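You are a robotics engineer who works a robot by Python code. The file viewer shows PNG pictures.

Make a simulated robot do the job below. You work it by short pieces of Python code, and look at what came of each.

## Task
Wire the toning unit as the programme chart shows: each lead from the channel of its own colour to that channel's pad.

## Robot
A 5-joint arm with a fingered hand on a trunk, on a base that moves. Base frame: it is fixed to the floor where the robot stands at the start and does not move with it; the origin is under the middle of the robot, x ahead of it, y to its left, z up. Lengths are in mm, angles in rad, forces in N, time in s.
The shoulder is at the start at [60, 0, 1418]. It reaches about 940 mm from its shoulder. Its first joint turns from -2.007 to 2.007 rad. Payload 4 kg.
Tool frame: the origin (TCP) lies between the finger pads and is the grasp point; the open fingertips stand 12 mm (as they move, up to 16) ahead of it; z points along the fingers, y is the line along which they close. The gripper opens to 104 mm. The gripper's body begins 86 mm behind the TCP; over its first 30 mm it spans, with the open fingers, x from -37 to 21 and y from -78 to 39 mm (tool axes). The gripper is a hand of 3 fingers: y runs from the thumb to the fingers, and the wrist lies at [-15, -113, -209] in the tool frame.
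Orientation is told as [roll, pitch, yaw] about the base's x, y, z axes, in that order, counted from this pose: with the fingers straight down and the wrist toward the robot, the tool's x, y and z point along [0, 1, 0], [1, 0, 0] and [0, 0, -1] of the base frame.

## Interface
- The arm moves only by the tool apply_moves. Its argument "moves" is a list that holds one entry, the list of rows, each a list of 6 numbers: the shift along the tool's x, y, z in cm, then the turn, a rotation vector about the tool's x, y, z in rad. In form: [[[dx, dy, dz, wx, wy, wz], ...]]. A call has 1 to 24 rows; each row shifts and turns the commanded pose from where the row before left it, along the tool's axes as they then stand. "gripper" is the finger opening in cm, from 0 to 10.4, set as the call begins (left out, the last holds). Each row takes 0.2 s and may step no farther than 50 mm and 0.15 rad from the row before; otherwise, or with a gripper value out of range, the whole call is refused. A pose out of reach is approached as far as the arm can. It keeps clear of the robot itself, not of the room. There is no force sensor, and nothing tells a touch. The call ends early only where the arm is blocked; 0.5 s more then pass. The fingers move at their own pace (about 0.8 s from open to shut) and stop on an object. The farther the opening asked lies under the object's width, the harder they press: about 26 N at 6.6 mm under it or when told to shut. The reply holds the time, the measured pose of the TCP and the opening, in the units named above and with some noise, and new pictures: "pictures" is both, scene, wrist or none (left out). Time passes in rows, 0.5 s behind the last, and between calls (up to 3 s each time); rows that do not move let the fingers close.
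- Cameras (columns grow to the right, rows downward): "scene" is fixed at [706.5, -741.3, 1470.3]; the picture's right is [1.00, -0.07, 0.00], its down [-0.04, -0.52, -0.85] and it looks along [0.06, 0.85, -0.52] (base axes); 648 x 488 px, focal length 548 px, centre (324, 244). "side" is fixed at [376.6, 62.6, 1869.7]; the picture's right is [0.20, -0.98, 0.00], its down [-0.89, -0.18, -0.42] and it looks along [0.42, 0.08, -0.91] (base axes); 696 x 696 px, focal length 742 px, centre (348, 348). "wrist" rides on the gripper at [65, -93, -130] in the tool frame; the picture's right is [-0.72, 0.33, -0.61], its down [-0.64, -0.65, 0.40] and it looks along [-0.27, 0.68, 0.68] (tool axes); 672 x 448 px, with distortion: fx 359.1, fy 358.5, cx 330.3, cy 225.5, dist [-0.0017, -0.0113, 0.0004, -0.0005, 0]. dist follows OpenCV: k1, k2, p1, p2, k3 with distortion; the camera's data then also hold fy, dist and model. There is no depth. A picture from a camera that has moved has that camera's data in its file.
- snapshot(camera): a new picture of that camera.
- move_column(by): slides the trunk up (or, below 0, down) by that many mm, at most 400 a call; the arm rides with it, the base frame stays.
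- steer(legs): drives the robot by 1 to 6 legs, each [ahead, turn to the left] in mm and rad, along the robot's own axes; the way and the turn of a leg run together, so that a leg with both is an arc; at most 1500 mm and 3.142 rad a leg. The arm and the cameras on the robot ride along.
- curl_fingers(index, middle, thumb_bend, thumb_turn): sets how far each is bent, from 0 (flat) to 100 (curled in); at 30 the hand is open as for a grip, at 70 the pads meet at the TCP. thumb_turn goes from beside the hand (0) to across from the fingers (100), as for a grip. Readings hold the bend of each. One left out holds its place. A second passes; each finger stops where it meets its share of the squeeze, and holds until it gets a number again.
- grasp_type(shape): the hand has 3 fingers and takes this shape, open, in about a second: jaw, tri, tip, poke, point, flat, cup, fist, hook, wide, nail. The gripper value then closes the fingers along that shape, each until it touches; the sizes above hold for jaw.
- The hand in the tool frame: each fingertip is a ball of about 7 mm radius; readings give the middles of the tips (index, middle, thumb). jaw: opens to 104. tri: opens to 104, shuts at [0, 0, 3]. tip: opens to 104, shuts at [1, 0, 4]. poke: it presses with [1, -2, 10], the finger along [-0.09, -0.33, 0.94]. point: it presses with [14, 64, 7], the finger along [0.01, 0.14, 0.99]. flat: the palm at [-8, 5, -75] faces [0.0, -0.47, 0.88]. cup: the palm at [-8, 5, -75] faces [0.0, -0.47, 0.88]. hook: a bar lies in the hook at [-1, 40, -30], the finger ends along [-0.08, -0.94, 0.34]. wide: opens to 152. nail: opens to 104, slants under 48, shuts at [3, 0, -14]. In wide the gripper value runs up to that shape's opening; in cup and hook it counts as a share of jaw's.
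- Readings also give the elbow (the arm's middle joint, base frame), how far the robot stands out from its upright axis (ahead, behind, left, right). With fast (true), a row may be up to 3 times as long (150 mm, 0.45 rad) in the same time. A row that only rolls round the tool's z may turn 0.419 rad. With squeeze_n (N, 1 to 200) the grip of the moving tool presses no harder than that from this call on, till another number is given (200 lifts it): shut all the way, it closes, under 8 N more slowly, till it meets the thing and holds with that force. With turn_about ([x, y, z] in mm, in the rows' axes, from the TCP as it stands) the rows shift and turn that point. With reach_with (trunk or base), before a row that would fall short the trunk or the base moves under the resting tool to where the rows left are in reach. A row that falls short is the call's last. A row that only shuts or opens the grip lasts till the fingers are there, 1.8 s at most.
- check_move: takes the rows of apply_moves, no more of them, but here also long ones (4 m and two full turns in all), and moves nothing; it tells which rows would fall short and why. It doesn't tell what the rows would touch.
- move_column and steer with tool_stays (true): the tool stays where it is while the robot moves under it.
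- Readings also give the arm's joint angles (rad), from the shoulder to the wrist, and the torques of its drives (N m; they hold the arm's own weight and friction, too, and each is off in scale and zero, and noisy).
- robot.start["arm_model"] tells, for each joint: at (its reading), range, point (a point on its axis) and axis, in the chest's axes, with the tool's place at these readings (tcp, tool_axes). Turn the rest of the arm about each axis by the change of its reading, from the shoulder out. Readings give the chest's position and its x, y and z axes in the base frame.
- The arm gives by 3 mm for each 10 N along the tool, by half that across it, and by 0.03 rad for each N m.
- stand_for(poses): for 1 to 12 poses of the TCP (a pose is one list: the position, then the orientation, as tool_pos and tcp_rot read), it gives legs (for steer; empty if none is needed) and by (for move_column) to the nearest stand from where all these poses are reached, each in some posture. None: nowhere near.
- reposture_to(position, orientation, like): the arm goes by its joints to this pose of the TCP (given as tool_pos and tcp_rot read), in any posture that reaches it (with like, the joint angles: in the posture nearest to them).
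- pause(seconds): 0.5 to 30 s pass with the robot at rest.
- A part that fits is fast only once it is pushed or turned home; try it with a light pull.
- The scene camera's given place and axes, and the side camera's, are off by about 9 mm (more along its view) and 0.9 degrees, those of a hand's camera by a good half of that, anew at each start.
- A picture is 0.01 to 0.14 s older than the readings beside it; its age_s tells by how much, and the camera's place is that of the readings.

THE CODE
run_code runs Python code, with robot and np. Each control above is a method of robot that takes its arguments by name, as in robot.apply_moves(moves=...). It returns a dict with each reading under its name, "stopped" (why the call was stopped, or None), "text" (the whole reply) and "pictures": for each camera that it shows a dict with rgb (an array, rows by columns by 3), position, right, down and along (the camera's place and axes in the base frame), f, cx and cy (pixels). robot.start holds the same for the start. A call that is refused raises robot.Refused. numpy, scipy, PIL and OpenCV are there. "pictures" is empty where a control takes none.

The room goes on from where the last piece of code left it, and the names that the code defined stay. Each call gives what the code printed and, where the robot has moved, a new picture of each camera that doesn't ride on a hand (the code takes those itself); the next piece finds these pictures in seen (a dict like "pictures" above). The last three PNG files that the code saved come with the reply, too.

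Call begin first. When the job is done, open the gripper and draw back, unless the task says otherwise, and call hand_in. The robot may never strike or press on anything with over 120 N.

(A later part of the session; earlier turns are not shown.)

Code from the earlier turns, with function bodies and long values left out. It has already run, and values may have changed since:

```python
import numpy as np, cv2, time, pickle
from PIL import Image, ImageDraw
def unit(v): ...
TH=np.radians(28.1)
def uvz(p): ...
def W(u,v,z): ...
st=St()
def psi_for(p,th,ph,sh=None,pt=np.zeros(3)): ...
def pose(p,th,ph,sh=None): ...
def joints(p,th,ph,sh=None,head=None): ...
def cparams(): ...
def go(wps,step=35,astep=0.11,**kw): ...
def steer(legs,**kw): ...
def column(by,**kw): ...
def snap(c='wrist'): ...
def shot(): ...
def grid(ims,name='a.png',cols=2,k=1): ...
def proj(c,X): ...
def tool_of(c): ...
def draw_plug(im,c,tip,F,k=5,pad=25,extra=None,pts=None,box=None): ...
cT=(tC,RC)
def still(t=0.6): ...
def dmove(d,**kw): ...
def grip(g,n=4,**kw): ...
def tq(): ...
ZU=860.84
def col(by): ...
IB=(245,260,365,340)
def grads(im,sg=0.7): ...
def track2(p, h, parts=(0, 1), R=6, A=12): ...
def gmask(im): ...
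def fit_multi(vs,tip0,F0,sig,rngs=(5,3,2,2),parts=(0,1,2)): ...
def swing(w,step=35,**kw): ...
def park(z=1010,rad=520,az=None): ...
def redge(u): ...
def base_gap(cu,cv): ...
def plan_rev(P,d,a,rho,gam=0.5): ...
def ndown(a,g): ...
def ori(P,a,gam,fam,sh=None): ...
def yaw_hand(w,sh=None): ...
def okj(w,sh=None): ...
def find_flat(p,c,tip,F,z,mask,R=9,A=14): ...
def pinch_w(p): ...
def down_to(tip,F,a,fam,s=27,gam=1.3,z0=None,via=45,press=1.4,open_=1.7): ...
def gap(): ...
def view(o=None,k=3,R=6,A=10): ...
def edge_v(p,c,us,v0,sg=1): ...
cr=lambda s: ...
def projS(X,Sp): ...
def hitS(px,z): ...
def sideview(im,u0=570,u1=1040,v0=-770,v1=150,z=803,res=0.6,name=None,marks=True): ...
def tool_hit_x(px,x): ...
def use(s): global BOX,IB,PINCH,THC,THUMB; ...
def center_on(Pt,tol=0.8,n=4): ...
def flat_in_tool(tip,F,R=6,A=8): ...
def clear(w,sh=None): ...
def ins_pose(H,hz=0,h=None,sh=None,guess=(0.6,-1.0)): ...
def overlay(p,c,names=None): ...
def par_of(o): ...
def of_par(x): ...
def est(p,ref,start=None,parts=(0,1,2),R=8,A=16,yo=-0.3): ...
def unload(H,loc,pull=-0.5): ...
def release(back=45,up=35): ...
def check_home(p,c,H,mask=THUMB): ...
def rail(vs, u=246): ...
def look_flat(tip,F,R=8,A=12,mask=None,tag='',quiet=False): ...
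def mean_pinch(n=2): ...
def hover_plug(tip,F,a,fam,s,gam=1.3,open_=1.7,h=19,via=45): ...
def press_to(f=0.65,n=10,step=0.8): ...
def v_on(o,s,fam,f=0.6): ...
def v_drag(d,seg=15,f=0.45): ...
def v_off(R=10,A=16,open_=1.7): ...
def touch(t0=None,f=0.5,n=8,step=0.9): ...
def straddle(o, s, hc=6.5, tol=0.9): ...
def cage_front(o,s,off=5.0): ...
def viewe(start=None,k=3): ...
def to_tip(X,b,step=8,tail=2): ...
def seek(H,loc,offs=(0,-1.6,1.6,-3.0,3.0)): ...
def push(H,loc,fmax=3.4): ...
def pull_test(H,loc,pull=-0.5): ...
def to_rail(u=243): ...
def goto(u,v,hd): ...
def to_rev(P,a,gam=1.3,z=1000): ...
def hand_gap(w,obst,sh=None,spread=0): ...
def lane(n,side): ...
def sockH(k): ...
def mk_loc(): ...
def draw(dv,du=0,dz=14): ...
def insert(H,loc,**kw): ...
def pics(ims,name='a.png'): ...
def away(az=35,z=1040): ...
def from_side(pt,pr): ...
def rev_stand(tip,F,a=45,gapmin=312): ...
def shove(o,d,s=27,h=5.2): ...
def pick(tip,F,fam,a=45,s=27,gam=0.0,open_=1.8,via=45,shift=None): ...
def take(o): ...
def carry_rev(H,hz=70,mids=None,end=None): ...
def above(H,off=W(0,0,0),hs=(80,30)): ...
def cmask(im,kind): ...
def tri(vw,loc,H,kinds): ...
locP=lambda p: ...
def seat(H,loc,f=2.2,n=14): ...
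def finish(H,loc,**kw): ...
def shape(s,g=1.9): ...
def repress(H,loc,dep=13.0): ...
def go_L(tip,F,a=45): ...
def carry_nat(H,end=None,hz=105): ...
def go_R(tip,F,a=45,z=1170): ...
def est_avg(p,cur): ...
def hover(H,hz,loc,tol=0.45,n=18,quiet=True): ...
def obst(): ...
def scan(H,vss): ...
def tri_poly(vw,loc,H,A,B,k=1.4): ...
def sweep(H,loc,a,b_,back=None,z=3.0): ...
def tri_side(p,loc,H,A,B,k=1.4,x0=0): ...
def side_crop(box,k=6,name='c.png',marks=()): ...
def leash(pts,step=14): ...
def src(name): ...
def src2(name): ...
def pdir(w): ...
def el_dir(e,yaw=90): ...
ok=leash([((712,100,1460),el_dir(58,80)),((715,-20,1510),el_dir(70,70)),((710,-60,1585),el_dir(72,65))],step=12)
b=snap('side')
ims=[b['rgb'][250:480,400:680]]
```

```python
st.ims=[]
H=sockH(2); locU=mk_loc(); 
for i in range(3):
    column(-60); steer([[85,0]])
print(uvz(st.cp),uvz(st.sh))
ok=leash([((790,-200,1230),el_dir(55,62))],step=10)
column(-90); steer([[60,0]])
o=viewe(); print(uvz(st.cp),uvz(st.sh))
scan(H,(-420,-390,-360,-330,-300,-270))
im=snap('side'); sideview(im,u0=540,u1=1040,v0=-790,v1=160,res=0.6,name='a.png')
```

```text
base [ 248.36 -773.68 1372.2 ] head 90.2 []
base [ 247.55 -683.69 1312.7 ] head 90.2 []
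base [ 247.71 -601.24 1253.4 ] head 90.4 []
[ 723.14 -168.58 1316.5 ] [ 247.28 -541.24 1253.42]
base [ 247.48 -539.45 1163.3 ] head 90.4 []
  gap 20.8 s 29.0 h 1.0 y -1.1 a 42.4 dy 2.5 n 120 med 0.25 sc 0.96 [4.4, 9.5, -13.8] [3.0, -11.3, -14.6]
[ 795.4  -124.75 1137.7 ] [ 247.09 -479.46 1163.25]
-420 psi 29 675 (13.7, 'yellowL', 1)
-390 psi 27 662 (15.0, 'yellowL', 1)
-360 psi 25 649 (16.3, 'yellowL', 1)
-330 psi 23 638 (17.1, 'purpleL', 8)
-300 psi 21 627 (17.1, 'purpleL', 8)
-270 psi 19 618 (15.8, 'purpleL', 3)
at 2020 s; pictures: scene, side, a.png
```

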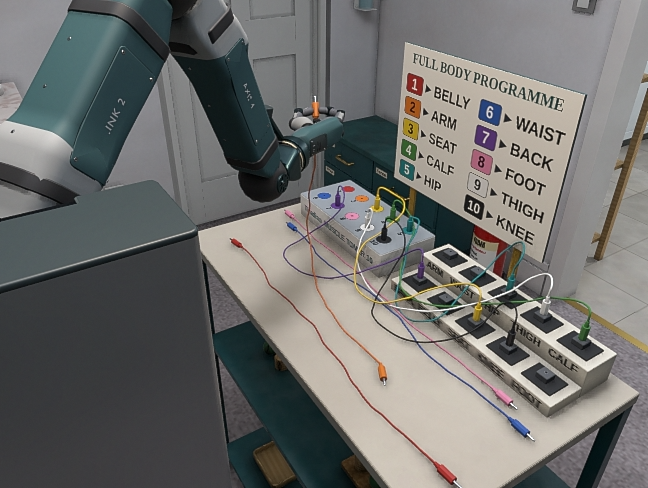

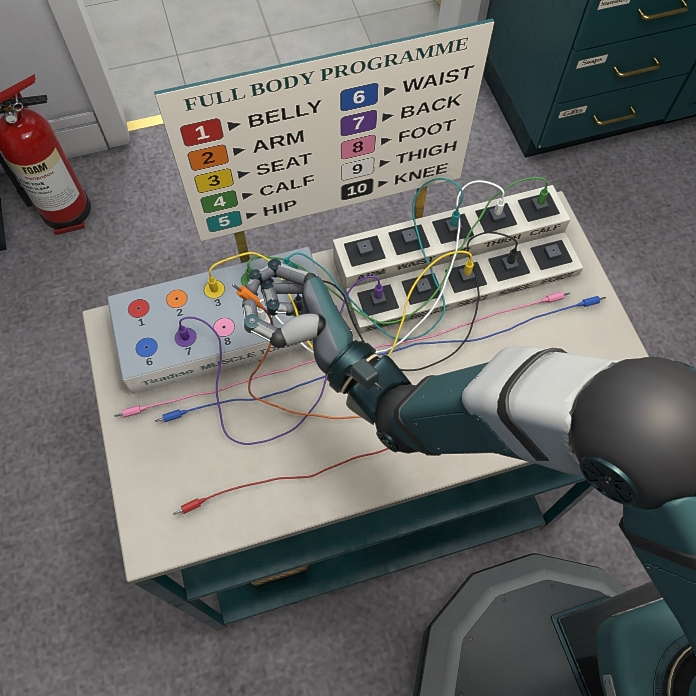

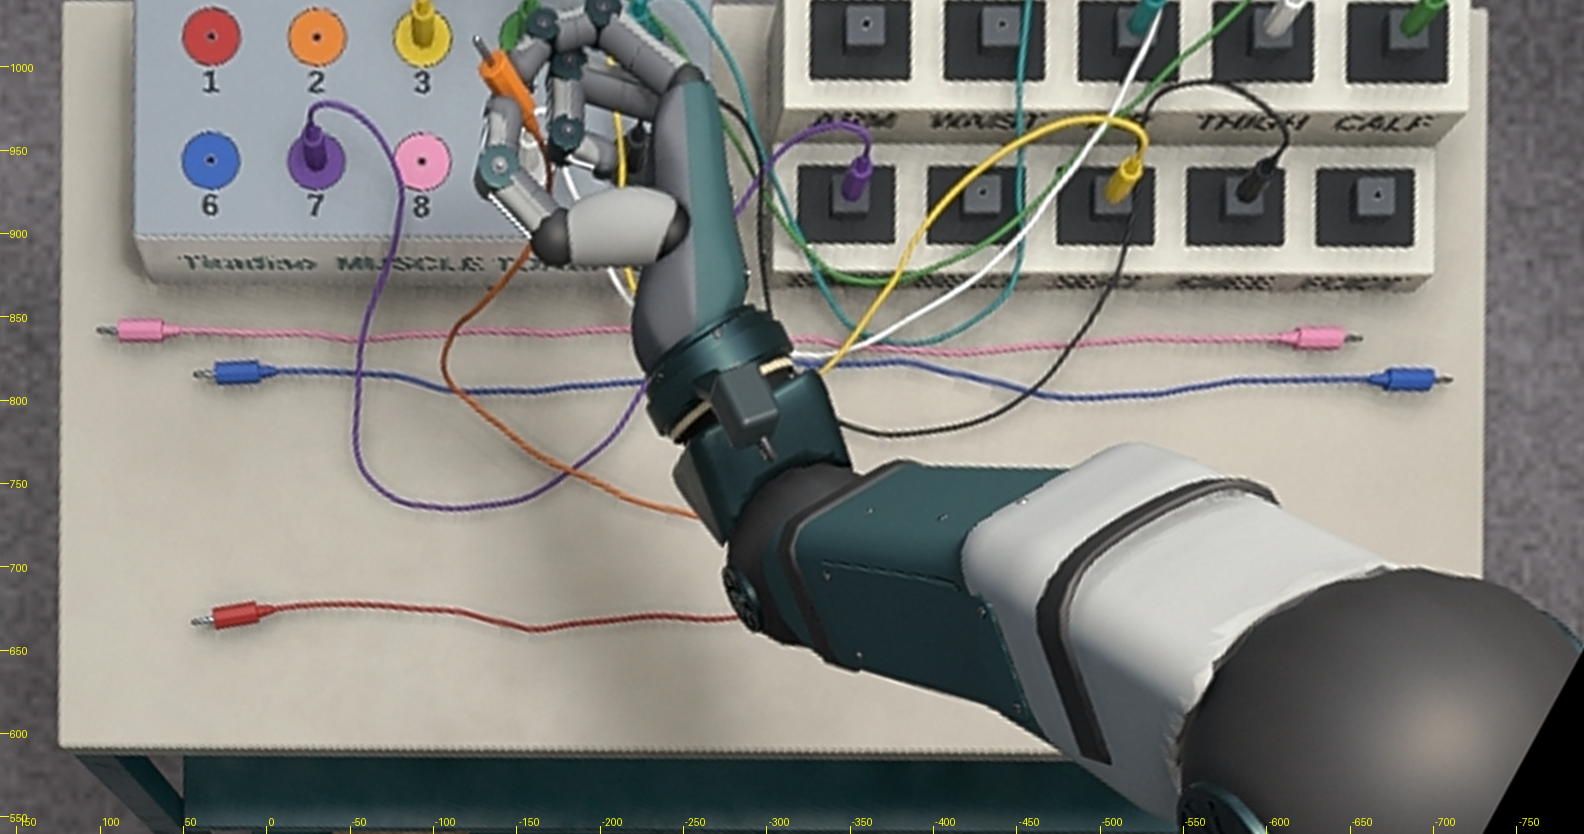

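```python
st.ims=[]
go([(W(790,-225,1060),0.3,1.1)],step=12,astep=0.06)
rail(-335)
w=ins_pose(H,-14); print('psi %.0f'%np.degrees(psi_for(*w)-TH),okj(w),clear(w),hand_gap(w,obst(),spread=6), uvz(st.cp))
wp=[(W(830,-75,1030),0.7,0.1),(W(890,-55,ZU+150),w[1],w[2])]
print([okj(x) for x in wp])
go(wp,step=14,astep=0.06,tail=2); o=viewe()
if o['sc']>0.7 and not st.bad:
    vw=above(H,hs=(90,45))
```

```text
base [ 246.64 -389.02 1164.  ] head 90.4 []
psi 23 True umax 1018 zmin body 909 cam [831. -70. 910.] wrist [ 820.  -85. 1025.] (17.1, 'purpleL', 8) [ 787.44  -72.77 1060.9 ]
[np.True_, np.True_]
  gap 21.3 s 29.4 h 0.3 y -1.5 a 40.4 dy -1.2 n 124 med 0.21 sc 0.94 [4.8, 8.9, -13.4] [2.4, -12.4, -15.3]
  gap 21.3 s 29.0 h 0.6 y -1.6 a 41.0 dy 1.7 n 119 med 0.17 sc 0.94 [3.1, 8.9, -13.6] [2.4, -12.4, -15.3]
  gap 20.5 s 29.2 h 1.0 y -1.4 a 41.3 dy 1.8 n 116 med 0.18 sc 0.96 [3.1, 8.9, -13.6] [3.7, -11.6, -15.2]
at 2037 s; pictures: scene, side, b.png
```

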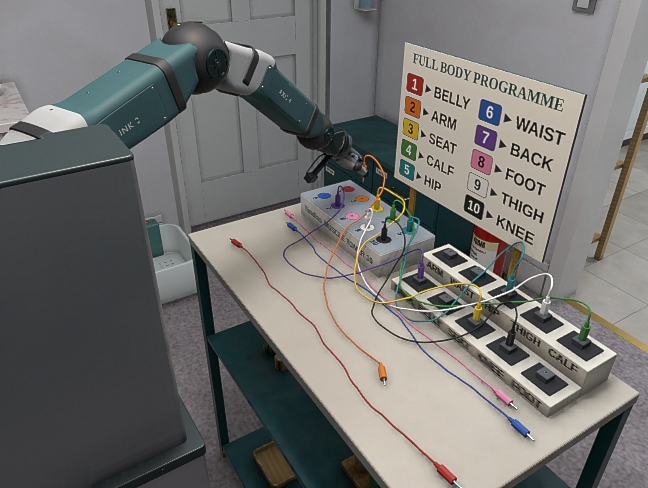

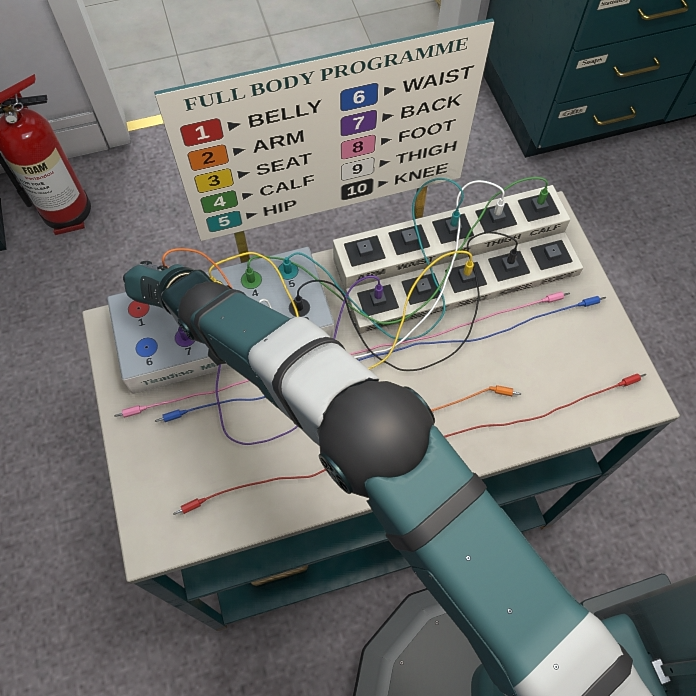

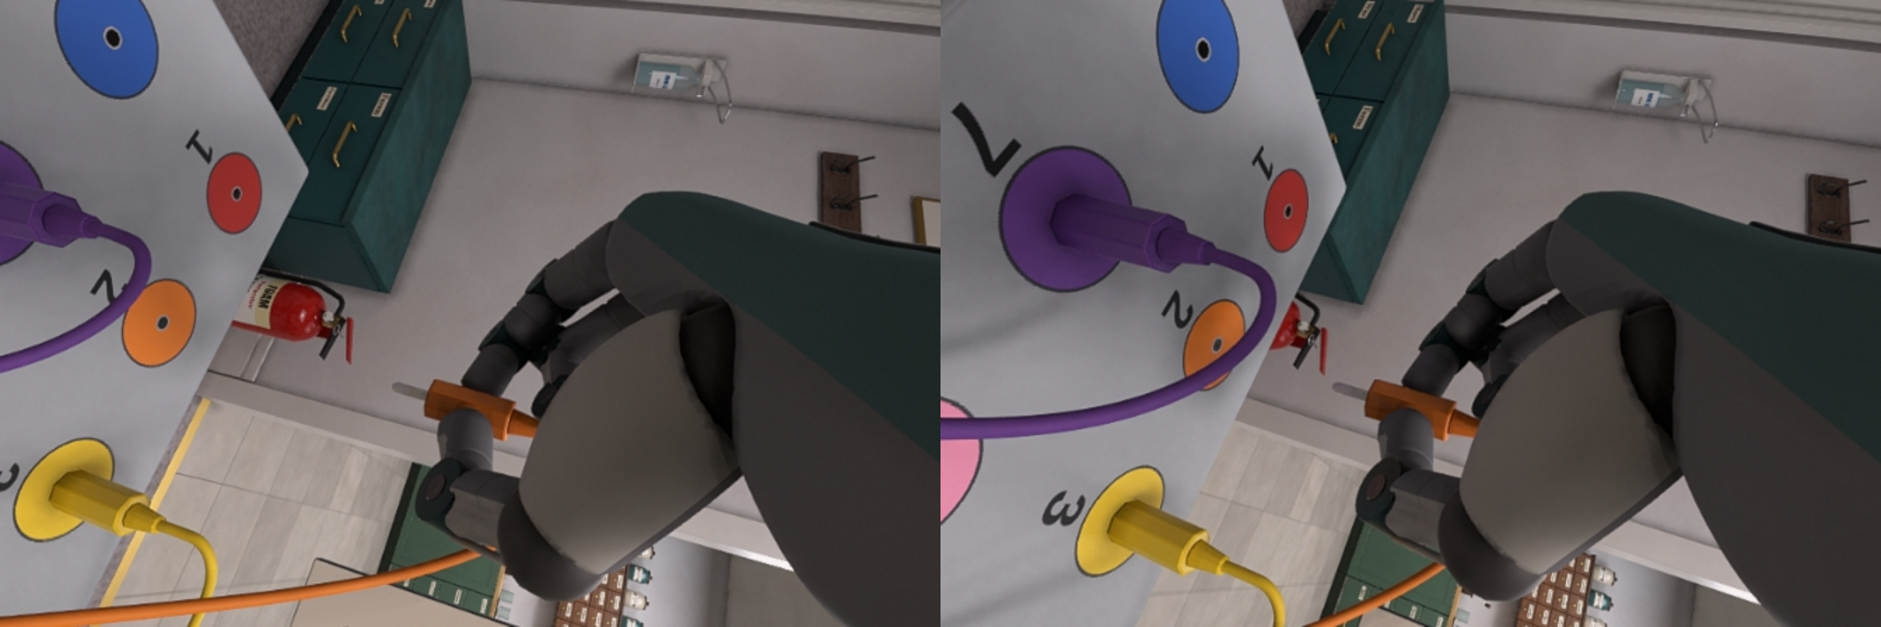

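```python
st.ims=[]
vw=above(H,hs=(22,9))
p=shot(); r=locU(p); print(r[1],r[2] if np.ndim(r[2])==0 else '', proj(r[0],H))
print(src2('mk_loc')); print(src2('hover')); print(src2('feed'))
```

```text
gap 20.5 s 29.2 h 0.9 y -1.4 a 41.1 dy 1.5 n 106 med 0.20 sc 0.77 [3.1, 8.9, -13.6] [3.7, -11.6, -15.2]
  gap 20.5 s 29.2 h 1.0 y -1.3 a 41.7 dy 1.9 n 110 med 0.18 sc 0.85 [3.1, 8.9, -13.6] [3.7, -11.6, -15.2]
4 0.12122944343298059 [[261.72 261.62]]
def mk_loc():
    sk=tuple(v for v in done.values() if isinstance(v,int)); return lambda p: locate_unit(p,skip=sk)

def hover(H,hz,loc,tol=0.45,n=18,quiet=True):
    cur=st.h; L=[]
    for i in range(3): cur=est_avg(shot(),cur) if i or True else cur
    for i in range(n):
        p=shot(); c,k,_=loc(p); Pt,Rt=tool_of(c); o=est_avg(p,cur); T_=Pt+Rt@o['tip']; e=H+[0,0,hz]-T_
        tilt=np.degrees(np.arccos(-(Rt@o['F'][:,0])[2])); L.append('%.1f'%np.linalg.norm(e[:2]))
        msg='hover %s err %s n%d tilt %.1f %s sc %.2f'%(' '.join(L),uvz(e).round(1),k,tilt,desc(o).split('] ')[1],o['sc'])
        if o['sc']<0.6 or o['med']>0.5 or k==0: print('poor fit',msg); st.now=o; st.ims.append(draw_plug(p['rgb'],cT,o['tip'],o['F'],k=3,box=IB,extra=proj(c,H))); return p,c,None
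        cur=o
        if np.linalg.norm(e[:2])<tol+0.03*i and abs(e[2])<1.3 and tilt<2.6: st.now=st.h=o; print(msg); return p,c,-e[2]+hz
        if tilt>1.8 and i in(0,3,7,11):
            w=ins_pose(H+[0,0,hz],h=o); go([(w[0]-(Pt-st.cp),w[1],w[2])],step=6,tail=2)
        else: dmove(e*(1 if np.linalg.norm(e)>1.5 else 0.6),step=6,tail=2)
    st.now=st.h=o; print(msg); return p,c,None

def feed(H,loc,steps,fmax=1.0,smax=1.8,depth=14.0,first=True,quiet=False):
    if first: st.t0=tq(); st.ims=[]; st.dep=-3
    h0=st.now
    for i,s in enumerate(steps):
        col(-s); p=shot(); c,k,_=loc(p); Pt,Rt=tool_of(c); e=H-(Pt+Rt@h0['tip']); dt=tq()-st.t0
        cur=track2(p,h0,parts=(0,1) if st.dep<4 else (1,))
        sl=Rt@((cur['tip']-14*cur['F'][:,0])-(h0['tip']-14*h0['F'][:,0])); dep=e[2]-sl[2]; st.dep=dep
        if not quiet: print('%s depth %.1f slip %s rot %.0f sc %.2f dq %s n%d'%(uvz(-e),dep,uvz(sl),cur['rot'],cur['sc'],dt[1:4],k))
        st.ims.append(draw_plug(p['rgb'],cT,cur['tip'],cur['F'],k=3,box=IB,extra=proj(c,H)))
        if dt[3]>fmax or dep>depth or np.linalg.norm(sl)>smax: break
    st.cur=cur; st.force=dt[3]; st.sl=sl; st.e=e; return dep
at 2039 s; pictures: scene, side, b.png
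```

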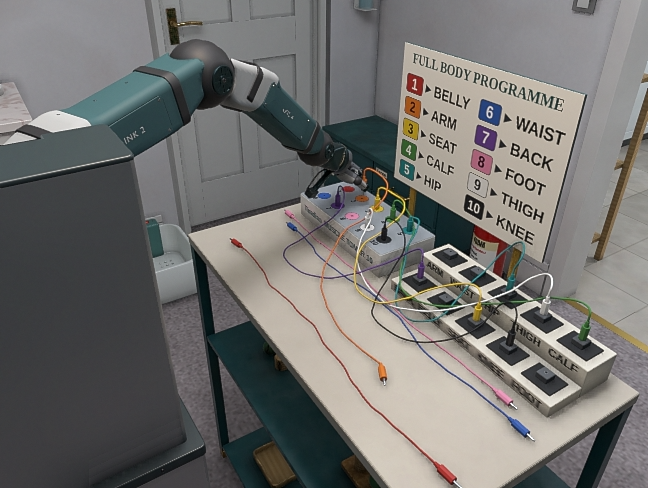

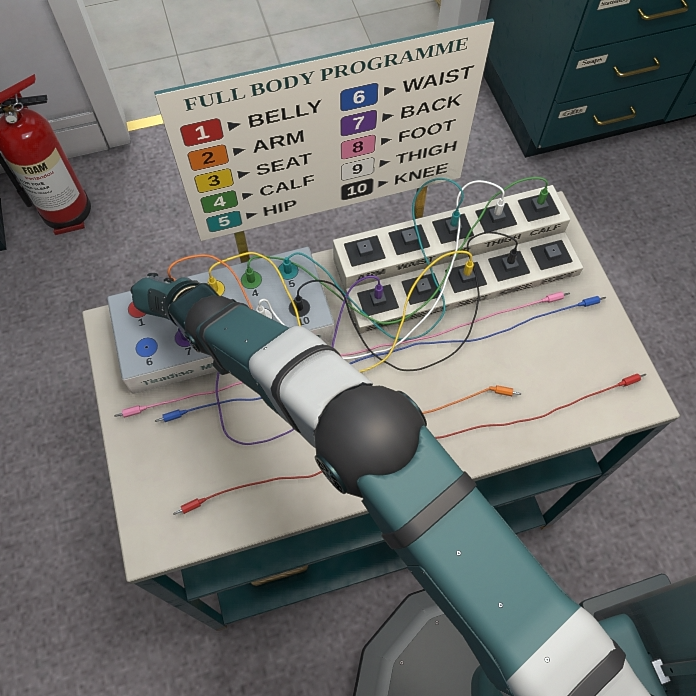

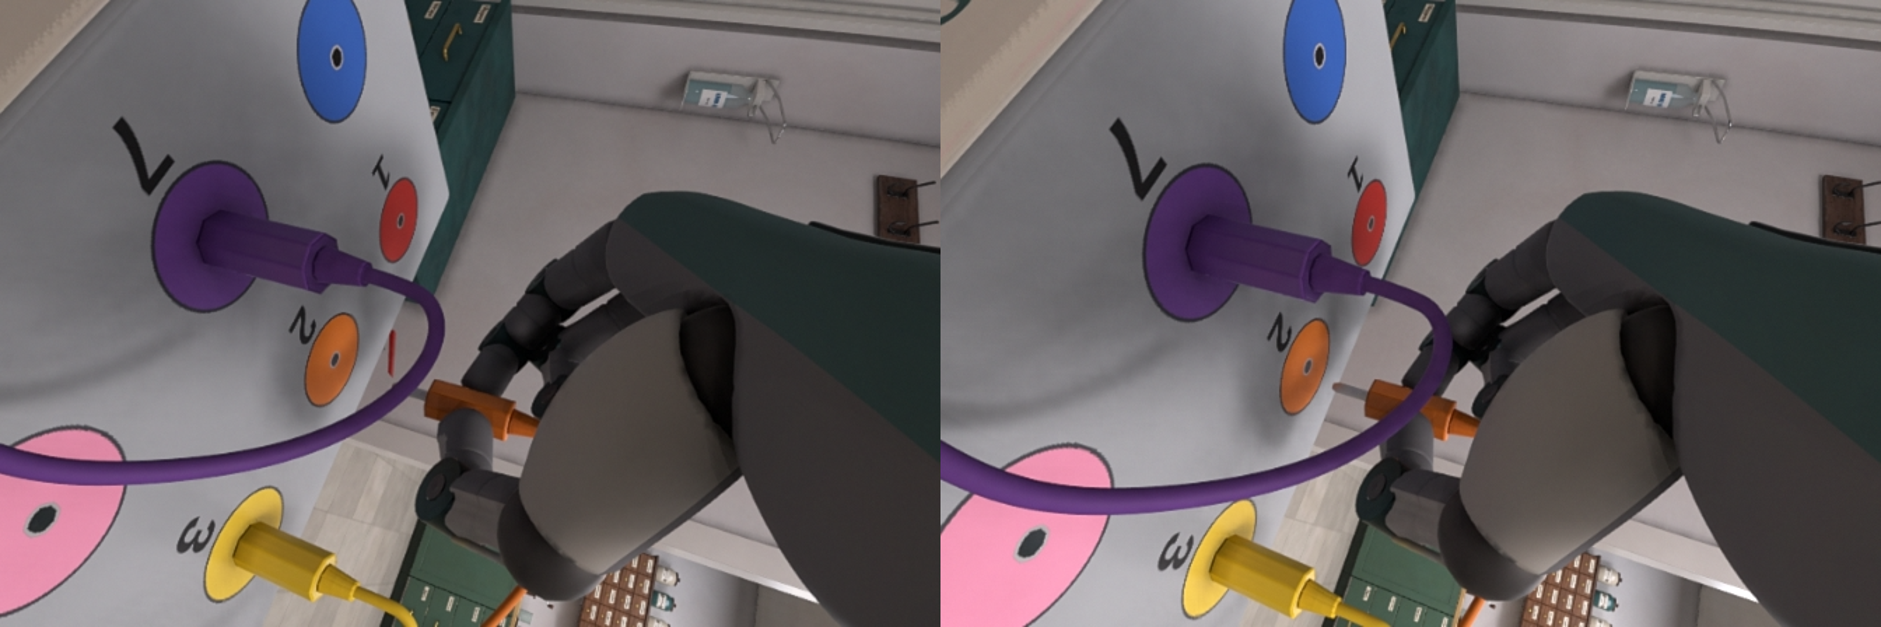

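```python
ok=insert(H,locU); print(ok); pics(st.ims,'a.png')
```

```text
hover 0.8 0.3 err [-0.1 -0.2 -0.2] n4 tilt 0.0 s 29.1 h 0.9 y -1.4 a 41.6 dy 1.9 n 104 med 0.24 sc 0.91
off 0.0: depth 3.4 force 0.32 slip [ 0.1 -0.2  0.1] steps 4
push 4.0/0.5 4.0/0.6 5.3/0.7 5.3/0.8 6.9/0.7 8.1/0.6 8.3/0.9 8.4/1.0 8.9/1.5 9.0/1.6 9.5/1.8 10.1/1.8 10.3/1.9 10.7/2.1 10.7/2.2 10.9/2.4 11.6/2.5 12.0/2.9 12.0/2.9 13.5/3.2 13.4/3.3 13.2/3.3 13.7/3.6 slip [ 0.8 -0.9  2.8] xy [-0.2  1.9]
False
at 2056 s; pictures: scene, side, a.png
```

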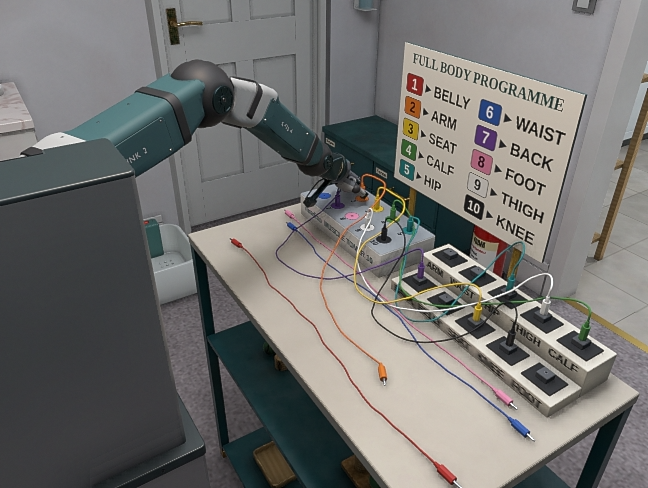

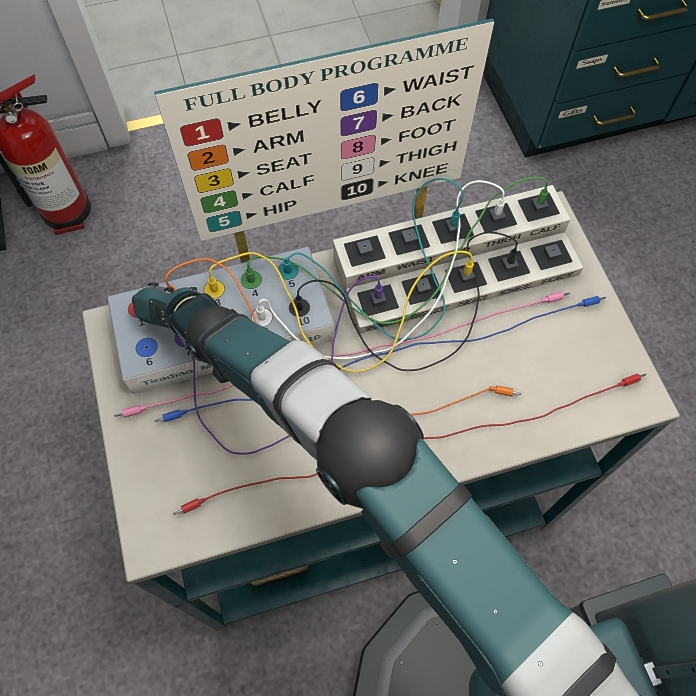

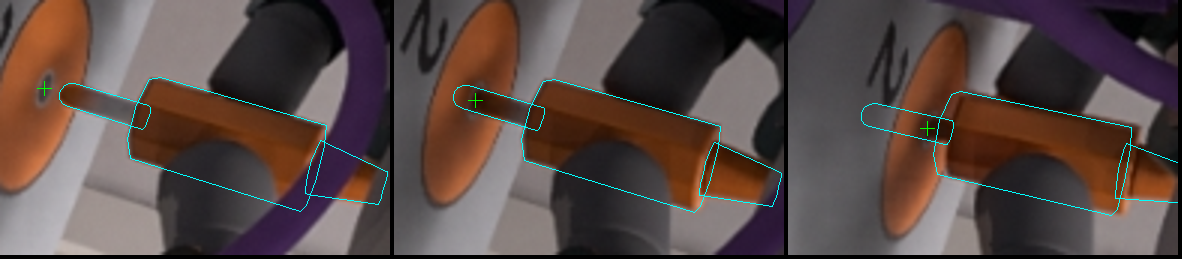

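```python
p=shot(); Image.fromarray(p['rgb']).resize((1344,896),Image.BICUBIC).save('a.png')
c=locU(p)[0]; im=check_home(p,c,H); Image.fromarray(np.array(im)).save('b.png') if not hasattr(im,'save') else im.save('b.png')
print((tq()-st.t0).round(2), st.r['fingertips'])
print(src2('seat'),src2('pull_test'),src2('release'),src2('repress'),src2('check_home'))
```

```text
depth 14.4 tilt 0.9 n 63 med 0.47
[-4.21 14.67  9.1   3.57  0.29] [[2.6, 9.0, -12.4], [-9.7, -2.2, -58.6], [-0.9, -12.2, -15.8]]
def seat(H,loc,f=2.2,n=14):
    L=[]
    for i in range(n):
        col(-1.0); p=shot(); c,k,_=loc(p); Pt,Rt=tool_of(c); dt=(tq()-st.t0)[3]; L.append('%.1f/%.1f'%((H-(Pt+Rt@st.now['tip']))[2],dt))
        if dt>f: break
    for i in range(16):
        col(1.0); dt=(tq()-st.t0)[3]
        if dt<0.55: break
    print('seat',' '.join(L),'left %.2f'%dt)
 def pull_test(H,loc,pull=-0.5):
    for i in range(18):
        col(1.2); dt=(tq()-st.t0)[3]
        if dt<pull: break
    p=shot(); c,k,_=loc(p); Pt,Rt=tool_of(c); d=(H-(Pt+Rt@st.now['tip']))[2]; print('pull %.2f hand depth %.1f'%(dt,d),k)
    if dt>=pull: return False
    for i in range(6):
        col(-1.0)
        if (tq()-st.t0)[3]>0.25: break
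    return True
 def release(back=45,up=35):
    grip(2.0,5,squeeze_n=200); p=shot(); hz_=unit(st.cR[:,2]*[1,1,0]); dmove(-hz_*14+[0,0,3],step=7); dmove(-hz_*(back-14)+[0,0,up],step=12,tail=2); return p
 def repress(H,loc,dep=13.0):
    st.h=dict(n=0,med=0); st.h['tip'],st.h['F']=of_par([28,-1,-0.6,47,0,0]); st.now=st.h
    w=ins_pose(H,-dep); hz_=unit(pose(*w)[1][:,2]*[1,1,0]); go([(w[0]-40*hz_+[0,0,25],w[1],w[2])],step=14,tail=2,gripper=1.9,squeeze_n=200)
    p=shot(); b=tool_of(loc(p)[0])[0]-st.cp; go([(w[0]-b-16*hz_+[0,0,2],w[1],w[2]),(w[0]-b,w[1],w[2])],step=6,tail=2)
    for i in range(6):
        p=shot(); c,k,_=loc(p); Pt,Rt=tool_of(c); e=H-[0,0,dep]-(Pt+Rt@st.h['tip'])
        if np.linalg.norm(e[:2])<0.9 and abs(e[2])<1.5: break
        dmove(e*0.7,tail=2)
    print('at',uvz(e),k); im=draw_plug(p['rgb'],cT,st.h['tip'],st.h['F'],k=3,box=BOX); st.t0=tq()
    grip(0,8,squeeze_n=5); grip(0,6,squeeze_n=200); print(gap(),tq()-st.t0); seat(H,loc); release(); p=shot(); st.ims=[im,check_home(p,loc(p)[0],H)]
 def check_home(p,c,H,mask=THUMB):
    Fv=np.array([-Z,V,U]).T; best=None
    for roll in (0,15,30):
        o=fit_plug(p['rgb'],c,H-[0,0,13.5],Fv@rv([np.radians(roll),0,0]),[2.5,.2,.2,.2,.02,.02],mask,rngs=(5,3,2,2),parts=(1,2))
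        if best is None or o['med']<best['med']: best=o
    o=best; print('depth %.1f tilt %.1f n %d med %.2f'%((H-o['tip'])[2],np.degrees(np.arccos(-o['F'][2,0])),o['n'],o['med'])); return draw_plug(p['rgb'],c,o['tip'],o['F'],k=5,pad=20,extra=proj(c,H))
at 2056 s; pictures: a.png, b.png
```

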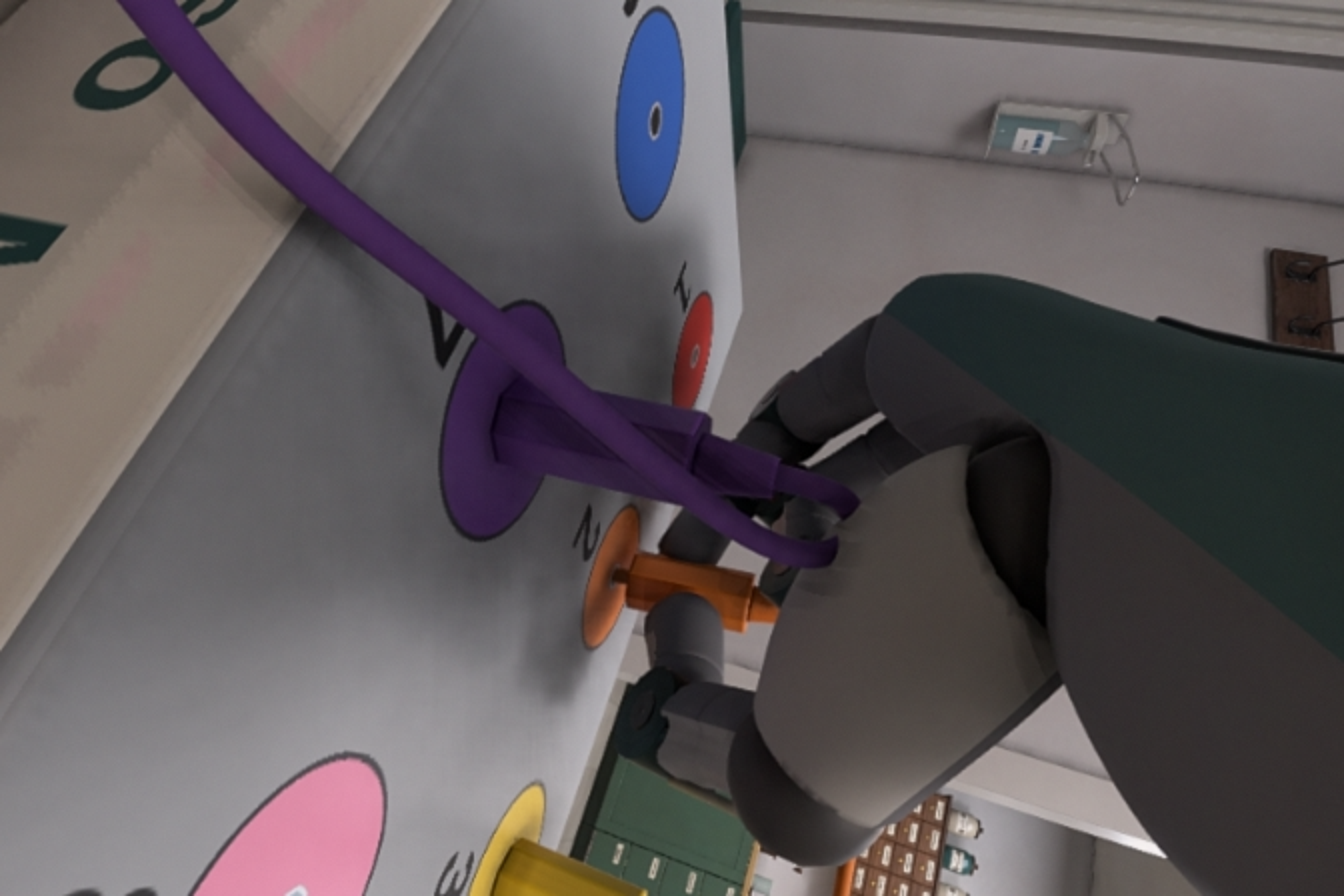

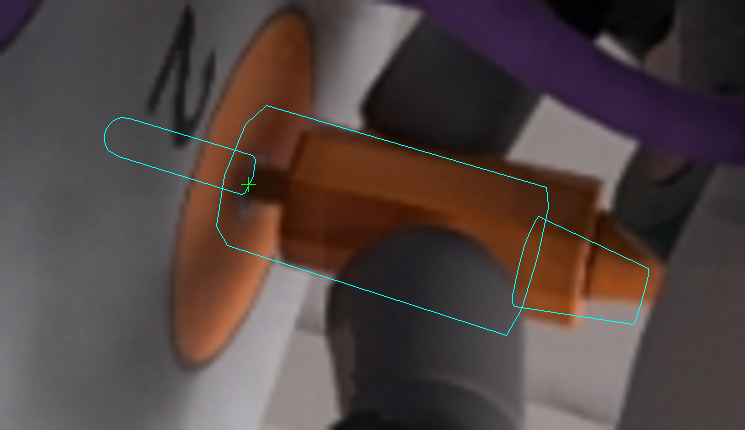

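```python
for i in range(20):
    col(1.0); dt=(tq()-st.t0)
    if dt[3]<0.45: break
print(i,dt.round(2))
p=shot(); c=locU(p)[0]; Pt,Rt=tool_of(c)
cur=track2(p,st.now,parts=(1,)); print('rot',cur['rot'],'tip',uvz(Pt+Rt@cur['tip']-H).round(1),'axis',uvz(Rt@cur['F'][:,0]).round(3),'nominal',uvz(Pt+Rt@st.now['tip']-H).round(1), st.r['fingertips'])
st.ims=[draw_plug(p['rgb'],cT,cur['tip'],cur['F'],k=5,box=IB,extra=proj(c,H))]; pics(st.ims,'a.png')
Image.fromarray(p['rgb']).resize((1344,896),Image.BICUBIC).save('b.png')
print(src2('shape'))
```

```text
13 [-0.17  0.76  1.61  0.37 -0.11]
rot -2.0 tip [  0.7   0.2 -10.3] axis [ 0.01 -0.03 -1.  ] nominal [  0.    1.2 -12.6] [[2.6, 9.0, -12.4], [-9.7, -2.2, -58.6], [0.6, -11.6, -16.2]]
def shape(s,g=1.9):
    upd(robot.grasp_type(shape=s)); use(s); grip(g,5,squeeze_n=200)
at 2064 s; pictures: scene, side, a.png, b.png
```

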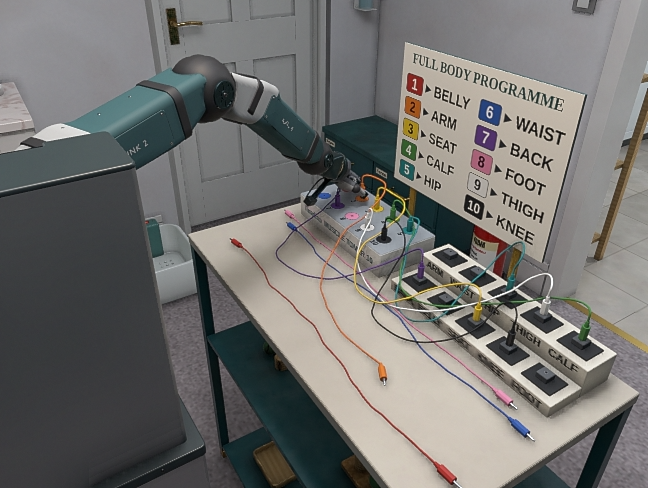

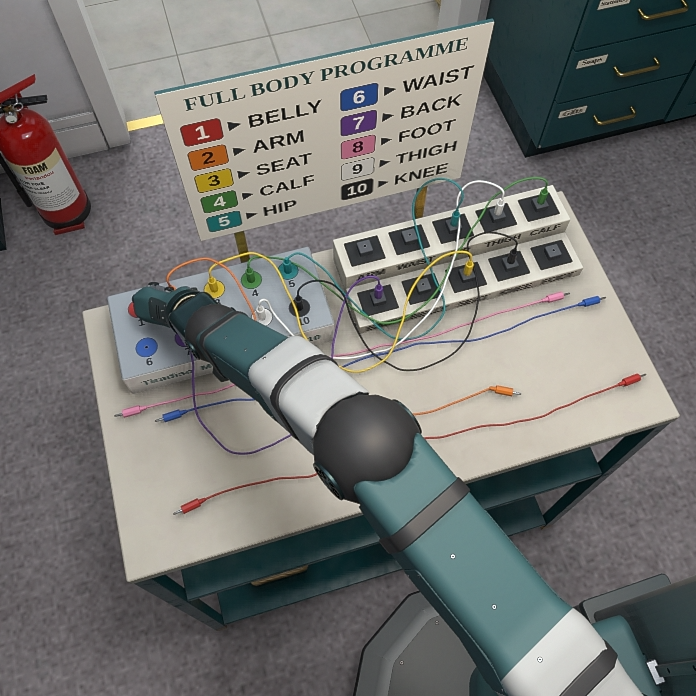

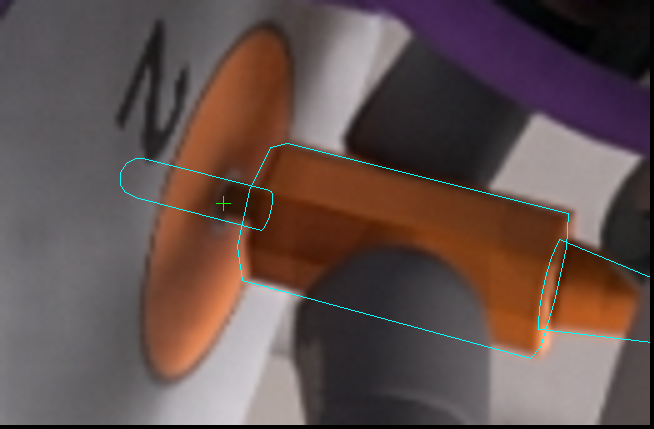

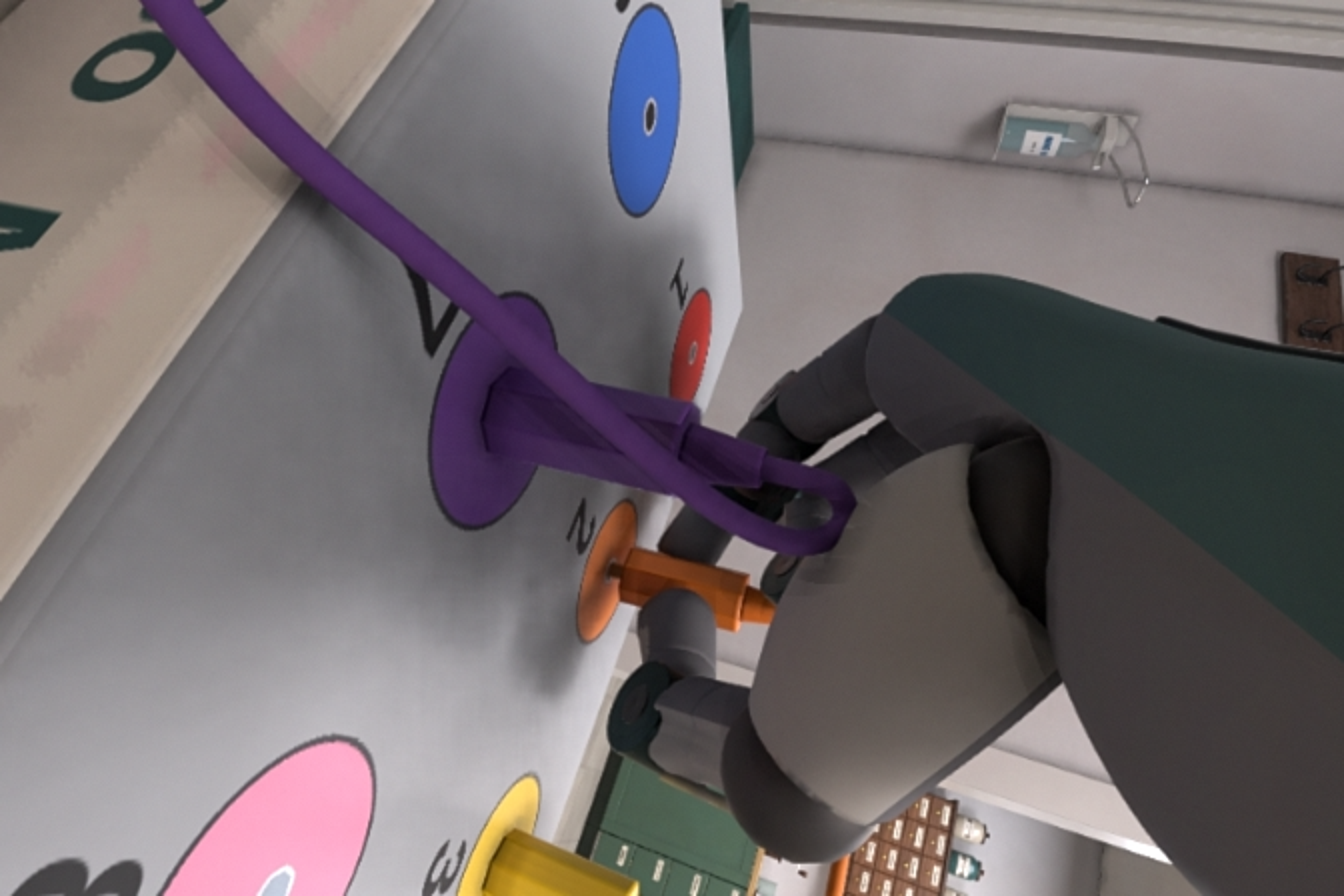

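```python
t0_keep=st.t0
release(); p=shot(); c=locU(p)[0]; i1=check_home(p,c,H)
shape('tip'); 
st.h=dict(n=0,med=0); st.h['tip'],st.h['F']=of_par([28,-1,-0.6,47,0,0])
w=ins_pose(H,-14); print(okj(w),joints(*w)['D'],hand_gap(w,obst(),spread=6),clear(w))
pics([i1],'a.png'); Image.fromarray(shot()['rgb']).resize((1344,896),Image.BICUBIC).save('b.png')
```

```text
depth 12.9 tilt 1.6 n 68 med 0.21
True 629.7081057394482 (18.0, 'purpleL', 3) umax 1007 zmin body 926 cam [821. -61. 926.] wrist [ 815.  -83. 1041.]
at 2072 s; pictures: scene, side, a.png, b.png
```

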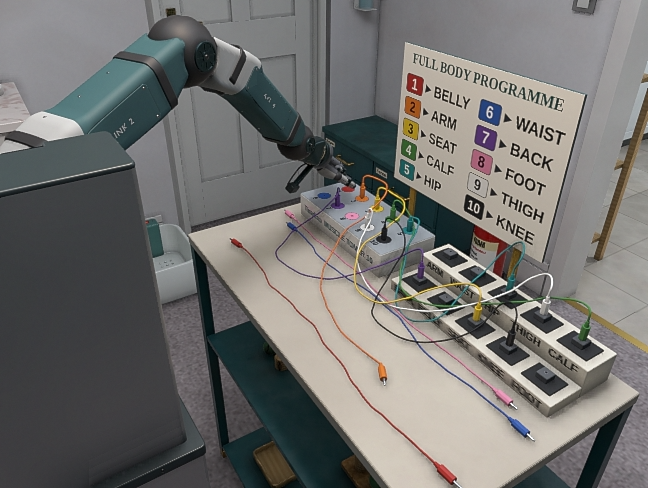

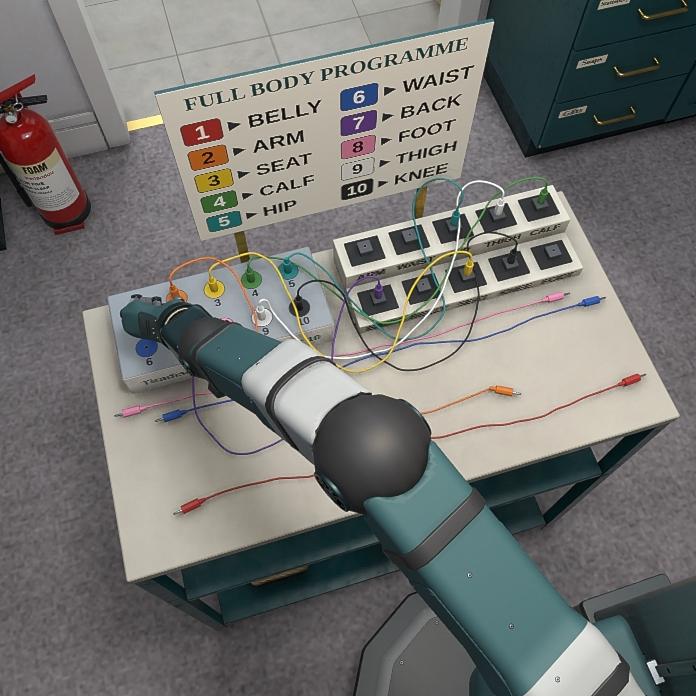

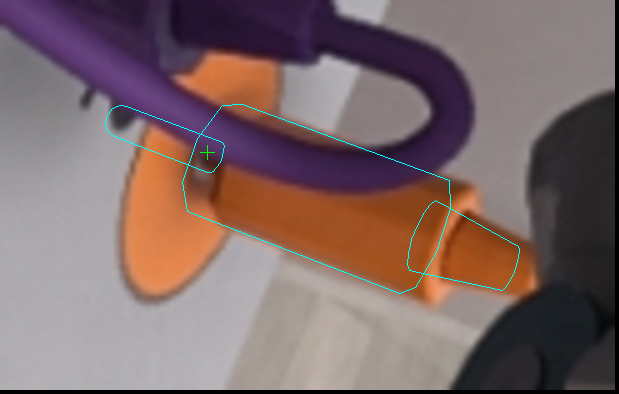

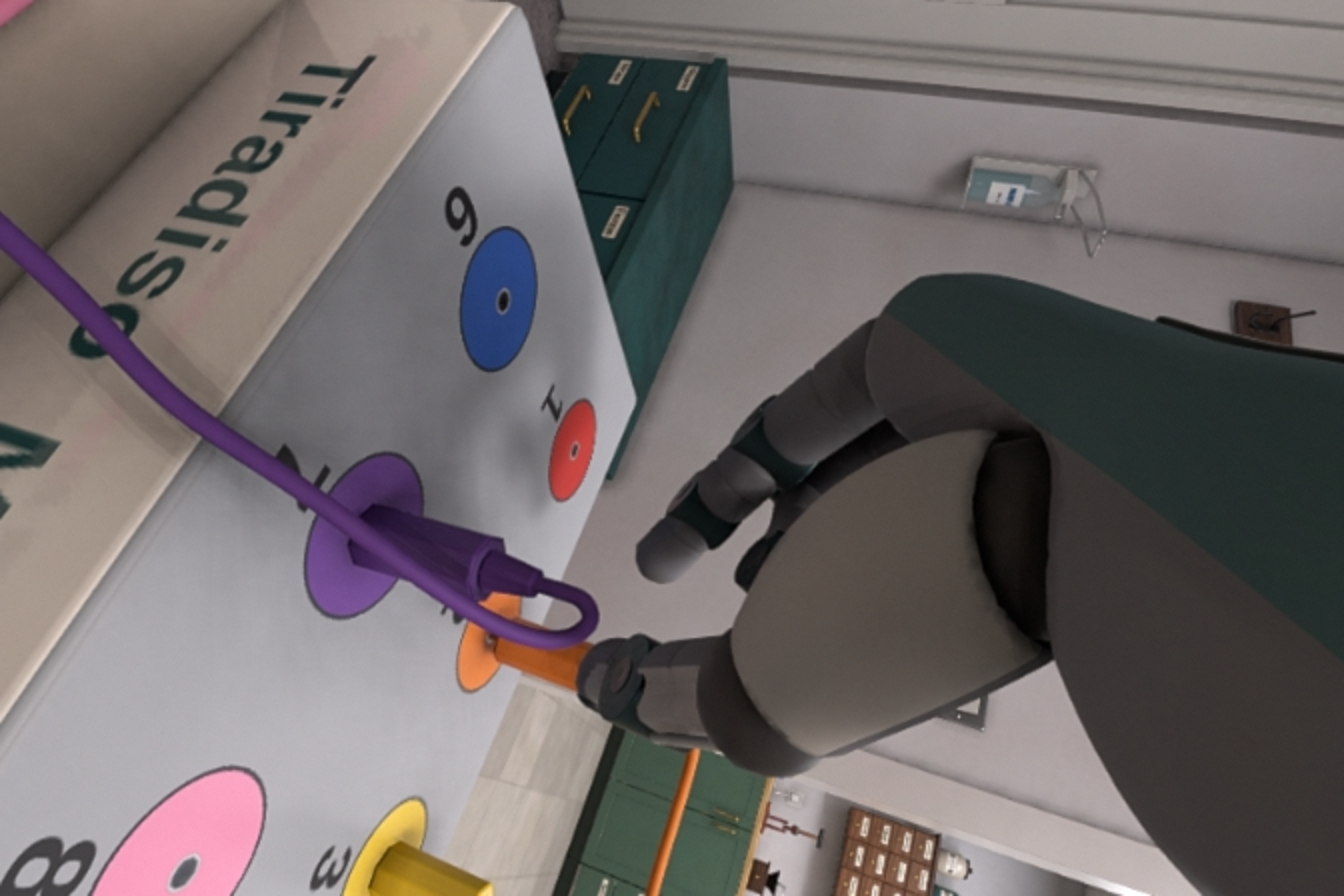

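```python
def regrip(H,loc,dep,s=29):
    st.h=dict(n=0,med=0); st.h['tip'],st.h['F']=of_par([s,-1,-0.6,47,0,0]); st.now=st.h
    w=ins_pose(H,-dep); hz_=unit(pose(*w)[1][:,2]*[1,1,0]); go([(w[0]-40*hz_+[0,0,25],w[1],w[2])],step=14,tail=2,gripper=1.9,squeeze_n=200)
    p=shot(); b=tool_of(loc(p)[0])[0]-st.cp; go([(w[0]-b-16*hz_+[0,0,2],w[1],w[2]),(w[0]-b,w[1],w[2])],step=6,tail=2)
    for i in range(6):
        p=shot(); c,k,_=loc(p); Pt,Rt=tool_of(c); e=H-[0,0,dep]-(Pt+Rt@st.h['tip'])
        if np.linalg.norm(e[:2])<0.9 and abs(e[2])<1.5: break
        dmove(e*0.7,tail=2)
    print('at',uvz(e),k); st.ims=[draw_plug(p['rgb'],cT,st.h['tip'],st.h['F'],k=4,box=IB,extra=proj(c,H))]; st.t0=tq()
    grip(0,8,squeeze_n=5); grip(0,6,squeeze_n=200); print(gap(),(tq()-st.t0).round(2))
    p=shot(); c,k,_=loc(p); st.ims.append(draw_plug(p['rgb'],cT,st.h['tip'],st.h['F'],k=4,box=IB,extra=proj(c,H)))
def press(H,loc,f=2.4,n=16):
    L=[]
    for i in range(n):
        col(-1.0); p=shot(); c,k,_=loc(p); Pt,Rt=tool_of(c); dt=(tq()-st.t0); e=uvz(Pt+Rt@st.now['tip']-H); L.append('%.1f(%.1f,%.1f)/%.1f,%.1f'%(-e[2],e[0],e[1],dt[3],dt[0]))
        if dt[3]>f: break
    print('press',' '.join(L)); st.ims.append(draw_plug(p['rgb'],cT,st.now['tip'],st.now['F'],k=4,box=IB,extra=proj(c,H)))
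regrip(H,locU,10.0); press(H,locU); pics(st.ims,'a.png')
```

```text
at [ 0.08 -0.42 -0.65] 3
20.3 [ 0.04 -1.44 -1.33 -0.45 -0.05]
press 9.3(0.0,0.3)/-0.4,-0.3 9.6(0.5,0.5)/-0.2,0.0 10.0(0.6,0.6)/0.3,-0.1 10.1(0.2,0.3)/0.6,-0.2 10.1(0.4,0.5)/0.9,0.1 10.3(0.3,0.4)/1.1,-0.3 10.7(0.5,0.7)/1.2,0.1 10.8(0.6,0.8)/1.6,-0.1 10.9(0.6,0.8)/1.7,-0.1 11.3(0.5,0.8)/1.9,-0.2 11.6(0.5,0.8)/2.1,-0.6 15.0(0.5,0.3)/1.4,-0.5 15.1(0.4,0.1)/1.7,-0.6 15.2(0.6,0.2)/1.9,-0.3 15.4(0.8,0.4)/2.1,-0.4 15.5(0.7,0.2)/2.2,-0.6
at 2089 s; pictures: scene, side, a.png
```

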